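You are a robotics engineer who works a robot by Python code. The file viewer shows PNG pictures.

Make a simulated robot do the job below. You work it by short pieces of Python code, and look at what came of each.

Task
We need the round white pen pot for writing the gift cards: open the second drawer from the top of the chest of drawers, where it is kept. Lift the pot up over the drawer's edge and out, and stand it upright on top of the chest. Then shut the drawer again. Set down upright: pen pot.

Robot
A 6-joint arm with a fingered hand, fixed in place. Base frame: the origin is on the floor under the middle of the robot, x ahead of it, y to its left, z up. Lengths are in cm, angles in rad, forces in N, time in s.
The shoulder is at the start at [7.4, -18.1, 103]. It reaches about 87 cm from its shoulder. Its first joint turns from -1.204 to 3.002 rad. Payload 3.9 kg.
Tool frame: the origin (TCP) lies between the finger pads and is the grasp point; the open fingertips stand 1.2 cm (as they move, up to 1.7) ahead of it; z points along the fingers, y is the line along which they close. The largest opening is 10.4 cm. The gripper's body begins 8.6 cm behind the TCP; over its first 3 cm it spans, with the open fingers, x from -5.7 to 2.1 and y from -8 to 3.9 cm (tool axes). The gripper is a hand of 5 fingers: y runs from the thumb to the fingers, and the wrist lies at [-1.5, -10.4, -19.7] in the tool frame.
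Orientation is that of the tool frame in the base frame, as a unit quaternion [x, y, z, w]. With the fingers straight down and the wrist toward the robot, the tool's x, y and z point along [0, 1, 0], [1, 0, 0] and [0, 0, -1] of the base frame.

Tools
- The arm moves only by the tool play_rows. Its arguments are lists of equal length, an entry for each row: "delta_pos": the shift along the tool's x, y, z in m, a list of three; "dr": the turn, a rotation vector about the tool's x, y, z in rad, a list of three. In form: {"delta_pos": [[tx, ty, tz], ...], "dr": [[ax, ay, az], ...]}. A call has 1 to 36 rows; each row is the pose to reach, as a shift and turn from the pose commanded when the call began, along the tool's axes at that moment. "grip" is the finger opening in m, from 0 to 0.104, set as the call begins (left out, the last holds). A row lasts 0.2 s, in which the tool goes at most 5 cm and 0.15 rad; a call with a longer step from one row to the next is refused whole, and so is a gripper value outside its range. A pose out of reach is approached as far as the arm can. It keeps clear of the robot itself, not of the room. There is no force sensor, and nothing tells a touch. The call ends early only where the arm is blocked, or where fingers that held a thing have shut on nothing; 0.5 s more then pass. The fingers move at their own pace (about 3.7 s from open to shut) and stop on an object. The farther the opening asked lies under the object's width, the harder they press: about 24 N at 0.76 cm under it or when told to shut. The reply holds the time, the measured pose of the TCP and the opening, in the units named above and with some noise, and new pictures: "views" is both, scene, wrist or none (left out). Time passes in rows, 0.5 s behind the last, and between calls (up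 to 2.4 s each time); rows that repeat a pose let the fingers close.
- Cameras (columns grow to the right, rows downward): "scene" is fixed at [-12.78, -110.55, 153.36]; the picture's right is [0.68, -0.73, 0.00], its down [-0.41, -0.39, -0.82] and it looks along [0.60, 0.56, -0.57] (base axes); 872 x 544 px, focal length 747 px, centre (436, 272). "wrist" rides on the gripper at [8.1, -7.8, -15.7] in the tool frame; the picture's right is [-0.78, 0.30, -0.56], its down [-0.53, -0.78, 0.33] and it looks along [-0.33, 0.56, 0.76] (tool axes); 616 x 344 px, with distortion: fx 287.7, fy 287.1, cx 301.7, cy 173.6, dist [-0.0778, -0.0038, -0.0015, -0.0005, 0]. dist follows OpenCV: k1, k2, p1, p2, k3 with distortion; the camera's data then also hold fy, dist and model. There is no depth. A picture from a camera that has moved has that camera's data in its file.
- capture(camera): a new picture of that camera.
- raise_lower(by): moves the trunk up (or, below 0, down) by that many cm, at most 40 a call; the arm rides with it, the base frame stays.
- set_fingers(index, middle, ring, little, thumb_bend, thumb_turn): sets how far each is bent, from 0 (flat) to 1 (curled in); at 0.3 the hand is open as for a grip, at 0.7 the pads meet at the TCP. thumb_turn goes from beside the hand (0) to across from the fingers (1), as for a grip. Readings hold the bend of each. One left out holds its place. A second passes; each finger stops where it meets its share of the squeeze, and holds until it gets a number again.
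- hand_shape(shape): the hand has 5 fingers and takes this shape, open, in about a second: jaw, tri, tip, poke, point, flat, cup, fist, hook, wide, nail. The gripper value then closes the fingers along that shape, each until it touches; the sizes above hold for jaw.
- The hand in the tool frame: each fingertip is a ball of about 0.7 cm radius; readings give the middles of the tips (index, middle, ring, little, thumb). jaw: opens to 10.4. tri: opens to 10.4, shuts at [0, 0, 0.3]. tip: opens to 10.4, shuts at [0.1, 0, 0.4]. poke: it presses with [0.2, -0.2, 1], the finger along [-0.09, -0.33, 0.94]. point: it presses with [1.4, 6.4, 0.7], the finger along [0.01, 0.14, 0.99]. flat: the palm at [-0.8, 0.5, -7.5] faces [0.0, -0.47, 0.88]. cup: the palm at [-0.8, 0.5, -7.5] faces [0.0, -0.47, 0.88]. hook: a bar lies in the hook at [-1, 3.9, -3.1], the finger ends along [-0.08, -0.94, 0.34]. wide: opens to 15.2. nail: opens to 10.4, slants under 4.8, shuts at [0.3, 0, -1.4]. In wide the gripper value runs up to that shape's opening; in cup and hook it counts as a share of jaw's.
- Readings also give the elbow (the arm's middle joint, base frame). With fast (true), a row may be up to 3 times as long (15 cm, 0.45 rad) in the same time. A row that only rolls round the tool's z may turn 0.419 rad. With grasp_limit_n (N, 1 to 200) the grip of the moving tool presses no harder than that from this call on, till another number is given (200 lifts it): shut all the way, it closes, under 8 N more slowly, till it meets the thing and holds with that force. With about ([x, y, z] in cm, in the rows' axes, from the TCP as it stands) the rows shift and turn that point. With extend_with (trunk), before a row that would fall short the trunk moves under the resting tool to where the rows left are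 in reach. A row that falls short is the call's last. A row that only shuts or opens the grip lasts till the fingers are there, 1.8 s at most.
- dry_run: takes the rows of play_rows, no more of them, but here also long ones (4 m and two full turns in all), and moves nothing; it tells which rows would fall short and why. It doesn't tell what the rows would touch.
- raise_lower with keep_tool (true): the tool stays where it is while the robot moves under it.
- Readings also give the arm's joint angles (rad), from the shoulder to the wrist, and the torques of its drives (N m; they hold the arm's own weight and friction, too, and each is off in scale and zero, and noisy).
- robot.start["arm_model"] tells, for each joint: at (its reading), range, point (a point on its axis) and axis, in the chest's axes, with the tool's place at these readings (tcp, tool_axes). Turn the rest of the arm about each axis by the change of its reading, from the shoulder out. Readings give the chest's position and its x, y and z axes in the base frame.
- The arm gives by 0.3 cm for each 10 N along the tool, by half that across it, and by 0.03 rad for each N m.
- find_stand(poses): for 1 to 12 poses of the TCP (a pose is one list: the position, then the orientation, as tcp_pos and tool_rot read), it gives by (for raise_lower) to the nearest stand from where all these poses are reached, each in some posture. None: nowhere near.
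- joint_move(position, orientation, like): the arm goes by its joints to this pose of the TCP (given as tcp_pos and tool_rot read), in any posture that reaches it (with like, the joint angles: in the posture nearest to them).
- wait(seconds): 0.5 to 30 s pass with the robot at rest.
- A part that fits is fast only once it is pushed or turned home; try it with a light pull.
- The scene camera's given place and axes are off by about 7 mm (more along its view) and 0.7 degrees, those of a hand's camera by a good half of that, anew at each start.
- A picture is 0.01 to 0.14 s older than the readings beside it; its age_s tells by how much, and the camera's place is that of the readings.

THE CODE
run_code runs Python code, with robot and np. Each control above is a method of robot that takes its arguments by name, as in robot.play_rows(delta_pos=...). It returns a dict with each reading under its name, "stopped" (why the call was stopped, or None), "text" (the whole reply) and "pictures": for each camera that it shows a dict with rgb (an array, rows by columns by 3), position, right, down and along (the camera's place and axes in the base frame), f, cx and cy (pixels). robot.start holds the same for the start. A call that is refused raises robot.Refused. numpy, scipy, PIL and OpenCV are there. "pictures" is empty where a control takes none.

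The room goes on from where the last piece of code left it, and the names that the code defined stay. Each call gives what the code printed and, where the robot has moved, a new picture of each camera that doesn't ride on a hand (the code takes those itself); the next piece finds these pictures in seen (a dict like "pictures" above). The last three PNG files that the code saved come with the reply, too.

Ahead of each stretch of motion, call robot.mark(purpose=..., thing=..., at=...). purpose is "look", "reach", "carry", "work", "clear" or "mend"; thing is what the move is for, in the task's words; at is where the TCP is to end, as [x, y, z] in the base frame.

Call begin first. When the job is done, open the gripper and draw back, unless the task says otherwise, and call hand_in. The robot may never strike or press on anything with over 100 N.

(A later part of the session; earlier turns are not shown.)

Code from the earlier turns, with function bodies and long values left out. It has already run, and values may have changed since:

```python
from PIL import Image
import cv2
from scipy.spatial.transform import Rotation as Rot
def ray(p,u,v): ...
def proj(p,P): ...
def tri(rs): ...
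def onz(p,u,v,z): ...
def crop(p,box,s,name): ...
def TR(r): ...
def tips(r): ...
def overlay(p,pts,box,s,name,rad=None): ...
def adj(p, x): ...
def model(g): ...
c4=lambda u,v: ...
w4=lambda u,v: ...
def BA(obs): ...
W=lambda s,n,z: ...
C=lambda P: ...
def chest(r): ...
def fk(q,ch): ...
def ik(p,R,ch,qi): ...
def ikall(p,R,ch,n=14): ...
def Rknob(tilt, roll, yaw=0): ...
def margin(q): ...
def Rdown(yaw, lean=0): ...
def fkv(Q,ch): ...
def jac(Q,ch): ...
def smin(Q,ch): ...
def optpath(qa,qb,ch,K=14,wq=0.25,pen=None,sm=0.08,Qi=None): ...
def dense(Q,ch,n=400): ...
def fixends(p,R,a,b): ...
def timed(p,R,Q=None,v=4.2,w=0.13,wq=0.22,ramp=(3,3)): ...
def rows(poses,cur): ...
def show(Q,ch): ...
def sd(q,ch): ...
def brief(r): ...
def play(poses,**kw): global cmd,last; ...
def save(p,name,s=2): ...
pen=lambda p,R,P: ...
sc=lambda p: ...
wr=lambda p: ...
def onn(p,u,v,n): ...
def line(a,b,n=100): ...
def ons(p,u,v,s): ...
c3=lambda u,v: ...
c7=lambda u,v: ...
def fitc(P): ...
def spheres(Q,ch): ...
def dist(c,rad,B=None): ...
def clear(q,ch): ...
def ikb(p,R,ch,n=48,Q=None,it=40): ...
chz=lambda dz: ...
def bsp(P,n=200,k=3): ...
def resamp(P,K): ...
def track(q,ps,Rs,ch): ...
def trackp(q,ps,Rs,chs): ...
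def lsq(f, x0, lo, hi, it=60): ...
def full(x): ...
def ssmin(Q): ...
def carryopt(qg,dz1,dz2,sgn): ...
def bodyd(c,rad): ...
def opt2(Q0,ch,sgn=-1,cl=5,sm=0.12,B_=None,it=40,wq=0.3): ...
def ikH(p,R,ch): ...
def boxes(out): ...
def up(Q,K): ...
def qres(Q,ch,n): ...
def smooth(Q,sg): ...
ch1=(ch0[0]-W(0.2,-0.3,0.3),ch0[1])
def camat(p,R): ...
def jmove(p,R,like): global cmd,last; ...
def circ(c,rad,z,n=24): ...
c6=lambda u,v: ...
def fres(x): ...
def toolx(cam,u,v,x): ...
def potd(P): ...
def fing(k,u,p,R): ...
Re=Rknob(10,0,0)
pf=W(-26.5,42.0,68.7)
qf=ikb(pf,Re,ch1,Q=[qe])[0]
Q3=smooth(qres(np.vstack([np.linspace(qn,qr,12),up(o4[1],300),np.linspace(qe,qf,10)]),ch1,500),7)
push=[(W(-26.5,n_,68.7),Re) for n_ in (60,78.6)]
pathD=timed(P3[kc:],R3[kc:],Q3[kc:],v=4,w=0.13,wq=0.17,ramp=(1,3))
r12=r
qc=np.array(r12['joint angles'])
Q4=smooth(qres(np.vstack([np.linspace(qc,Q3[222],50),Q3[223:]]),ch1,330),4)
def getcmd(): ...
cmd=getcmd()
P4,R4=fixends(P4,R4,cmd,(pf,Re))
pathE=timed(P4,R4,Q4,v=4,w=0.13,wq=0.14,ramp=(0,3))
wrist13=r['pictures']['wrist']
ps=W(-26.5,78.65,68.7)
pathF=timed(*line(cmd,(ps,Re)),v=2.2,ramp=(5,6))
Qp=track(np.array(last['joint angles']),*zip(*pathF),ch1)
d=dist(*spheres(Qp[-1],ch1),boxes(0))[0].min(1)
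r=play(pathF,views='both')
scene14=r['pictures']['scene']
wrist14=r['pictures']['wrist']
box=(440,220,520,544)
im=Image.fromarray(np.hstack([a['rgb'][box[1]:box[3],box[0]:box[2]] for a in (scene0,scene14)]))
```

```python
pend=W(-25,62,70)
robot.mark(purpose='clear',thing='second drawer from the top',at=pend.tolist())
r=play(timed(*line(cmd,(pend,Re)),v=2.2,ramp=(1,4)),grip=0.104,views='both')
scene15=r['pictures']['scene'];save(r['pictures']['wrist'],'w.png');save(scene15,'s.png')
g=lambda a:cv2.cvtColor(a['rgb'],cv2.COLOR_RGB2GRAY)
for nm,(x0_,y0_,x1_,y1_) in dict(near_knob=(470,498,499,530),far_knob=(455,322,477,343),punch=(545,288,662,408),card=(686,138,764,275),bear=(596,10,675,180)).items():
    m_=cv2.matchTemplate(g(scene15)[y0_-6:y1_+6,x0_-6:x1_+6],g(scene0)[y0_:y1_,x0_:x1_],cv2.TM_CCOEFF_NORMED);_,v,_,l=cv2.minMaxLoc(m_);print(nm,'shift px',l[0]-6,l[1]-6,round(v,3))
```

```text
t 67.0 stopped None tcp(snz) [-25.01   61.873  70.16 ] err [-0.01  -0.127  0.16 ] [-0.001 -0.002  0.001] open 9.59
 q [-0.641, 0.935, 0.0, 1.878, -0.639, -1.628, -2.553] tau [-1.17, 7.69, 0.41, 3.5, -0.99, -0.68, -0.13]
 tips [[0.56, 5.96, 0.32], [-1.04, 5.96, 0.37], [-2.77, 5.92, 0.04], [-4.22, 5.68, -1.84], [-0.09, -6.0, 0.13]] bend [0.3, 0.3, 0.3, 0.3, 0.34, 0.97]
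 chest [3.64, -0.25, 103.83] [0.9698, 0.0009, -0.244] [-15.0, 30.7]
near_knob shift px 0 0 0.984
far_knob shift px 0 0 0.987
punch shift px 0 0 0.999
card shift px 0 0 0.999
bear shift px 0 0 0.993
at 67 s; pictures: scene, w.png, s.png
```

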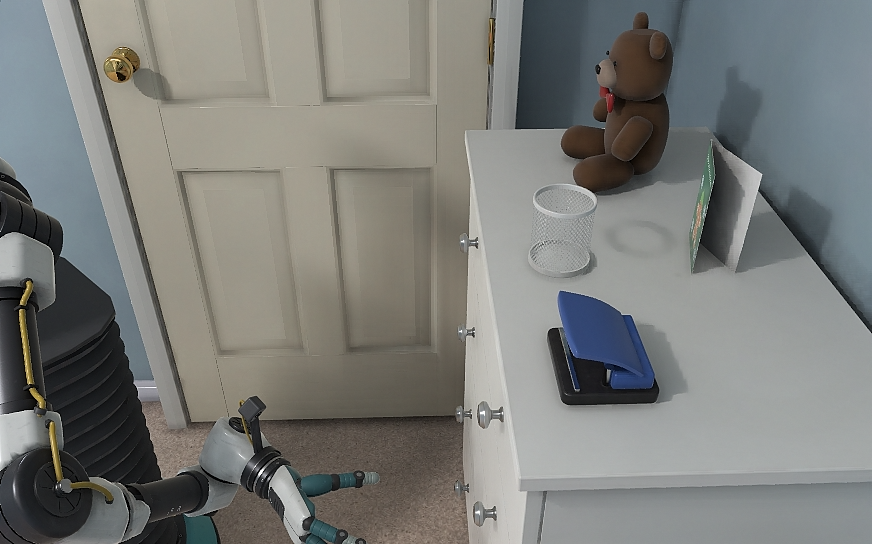

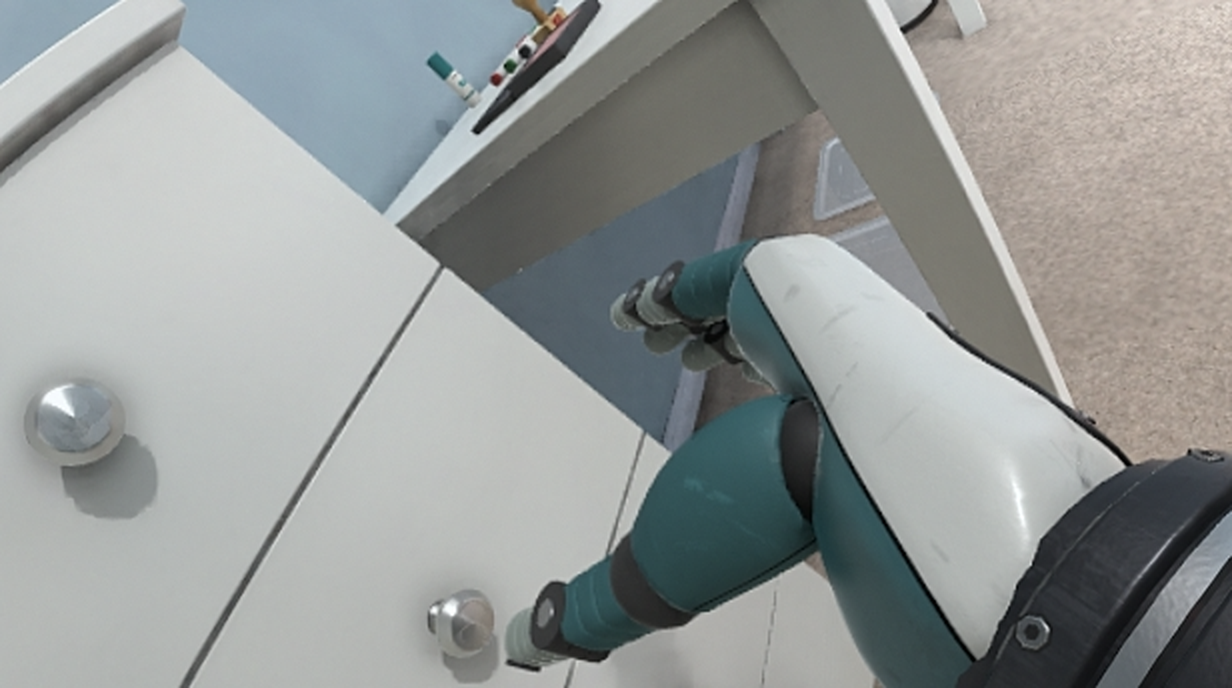

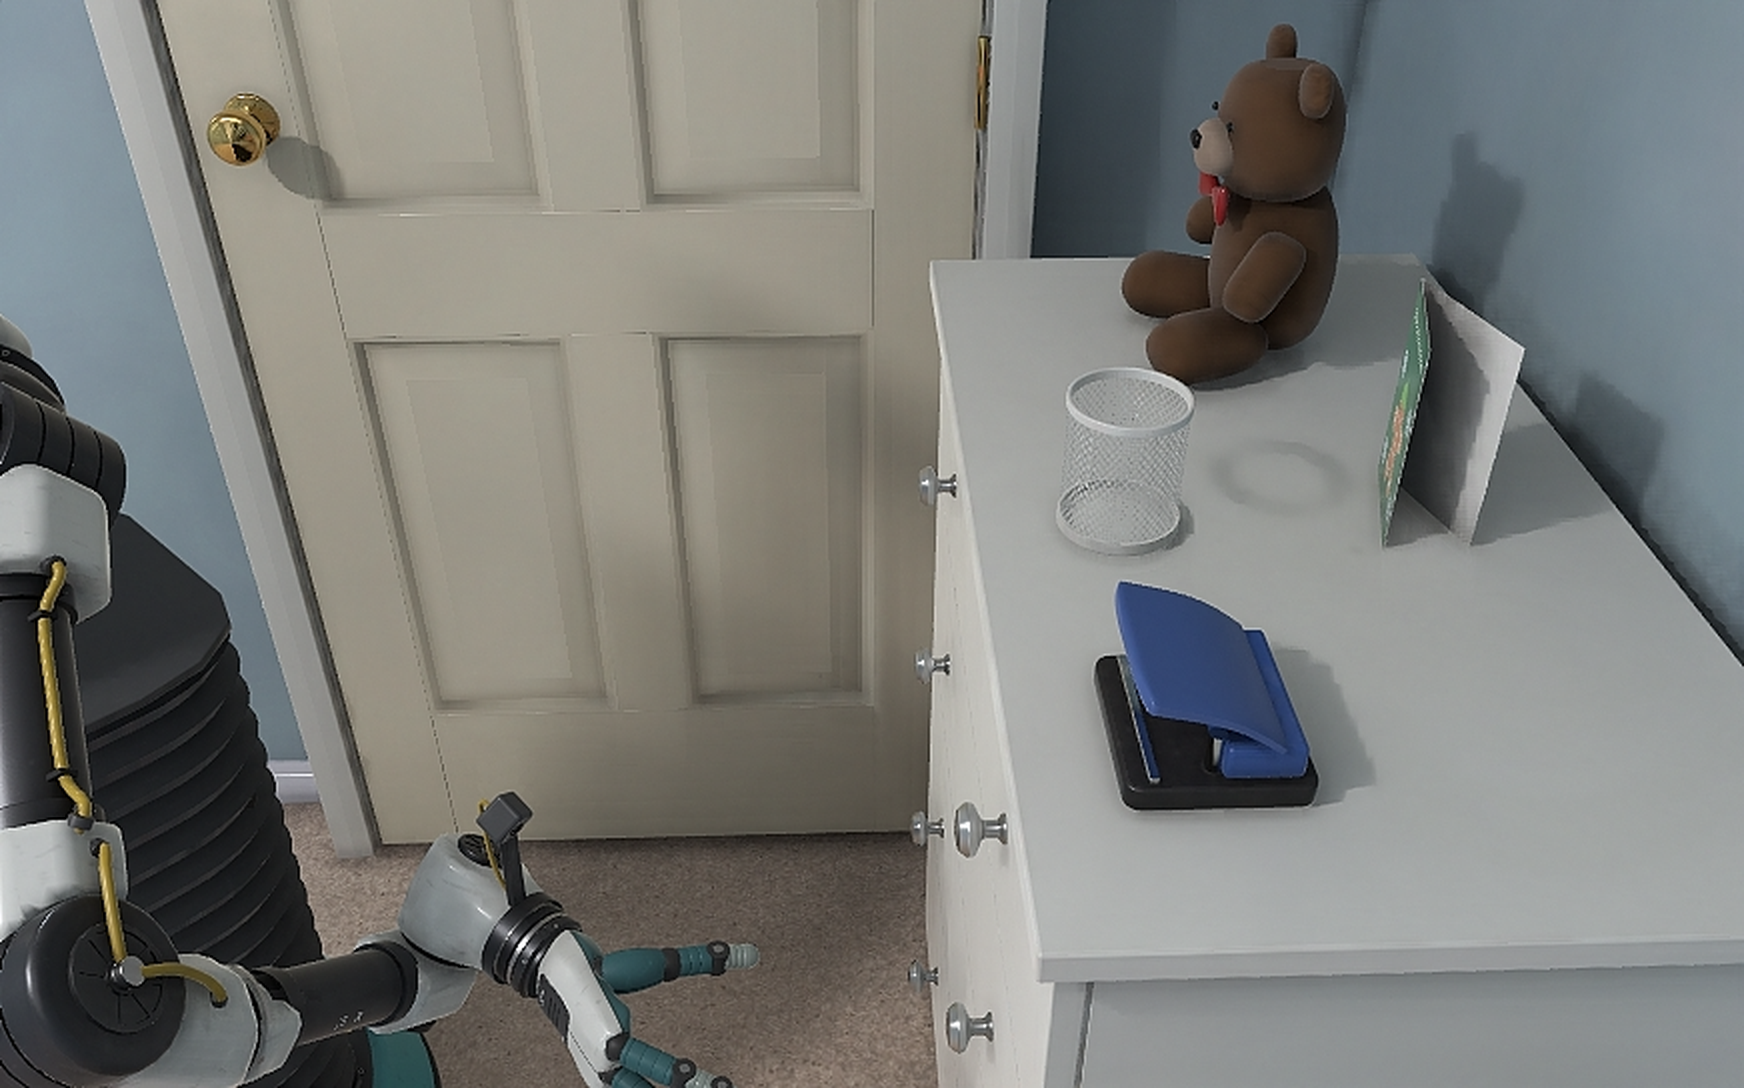

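Request:
hand_in()

```text
Handed in.
```

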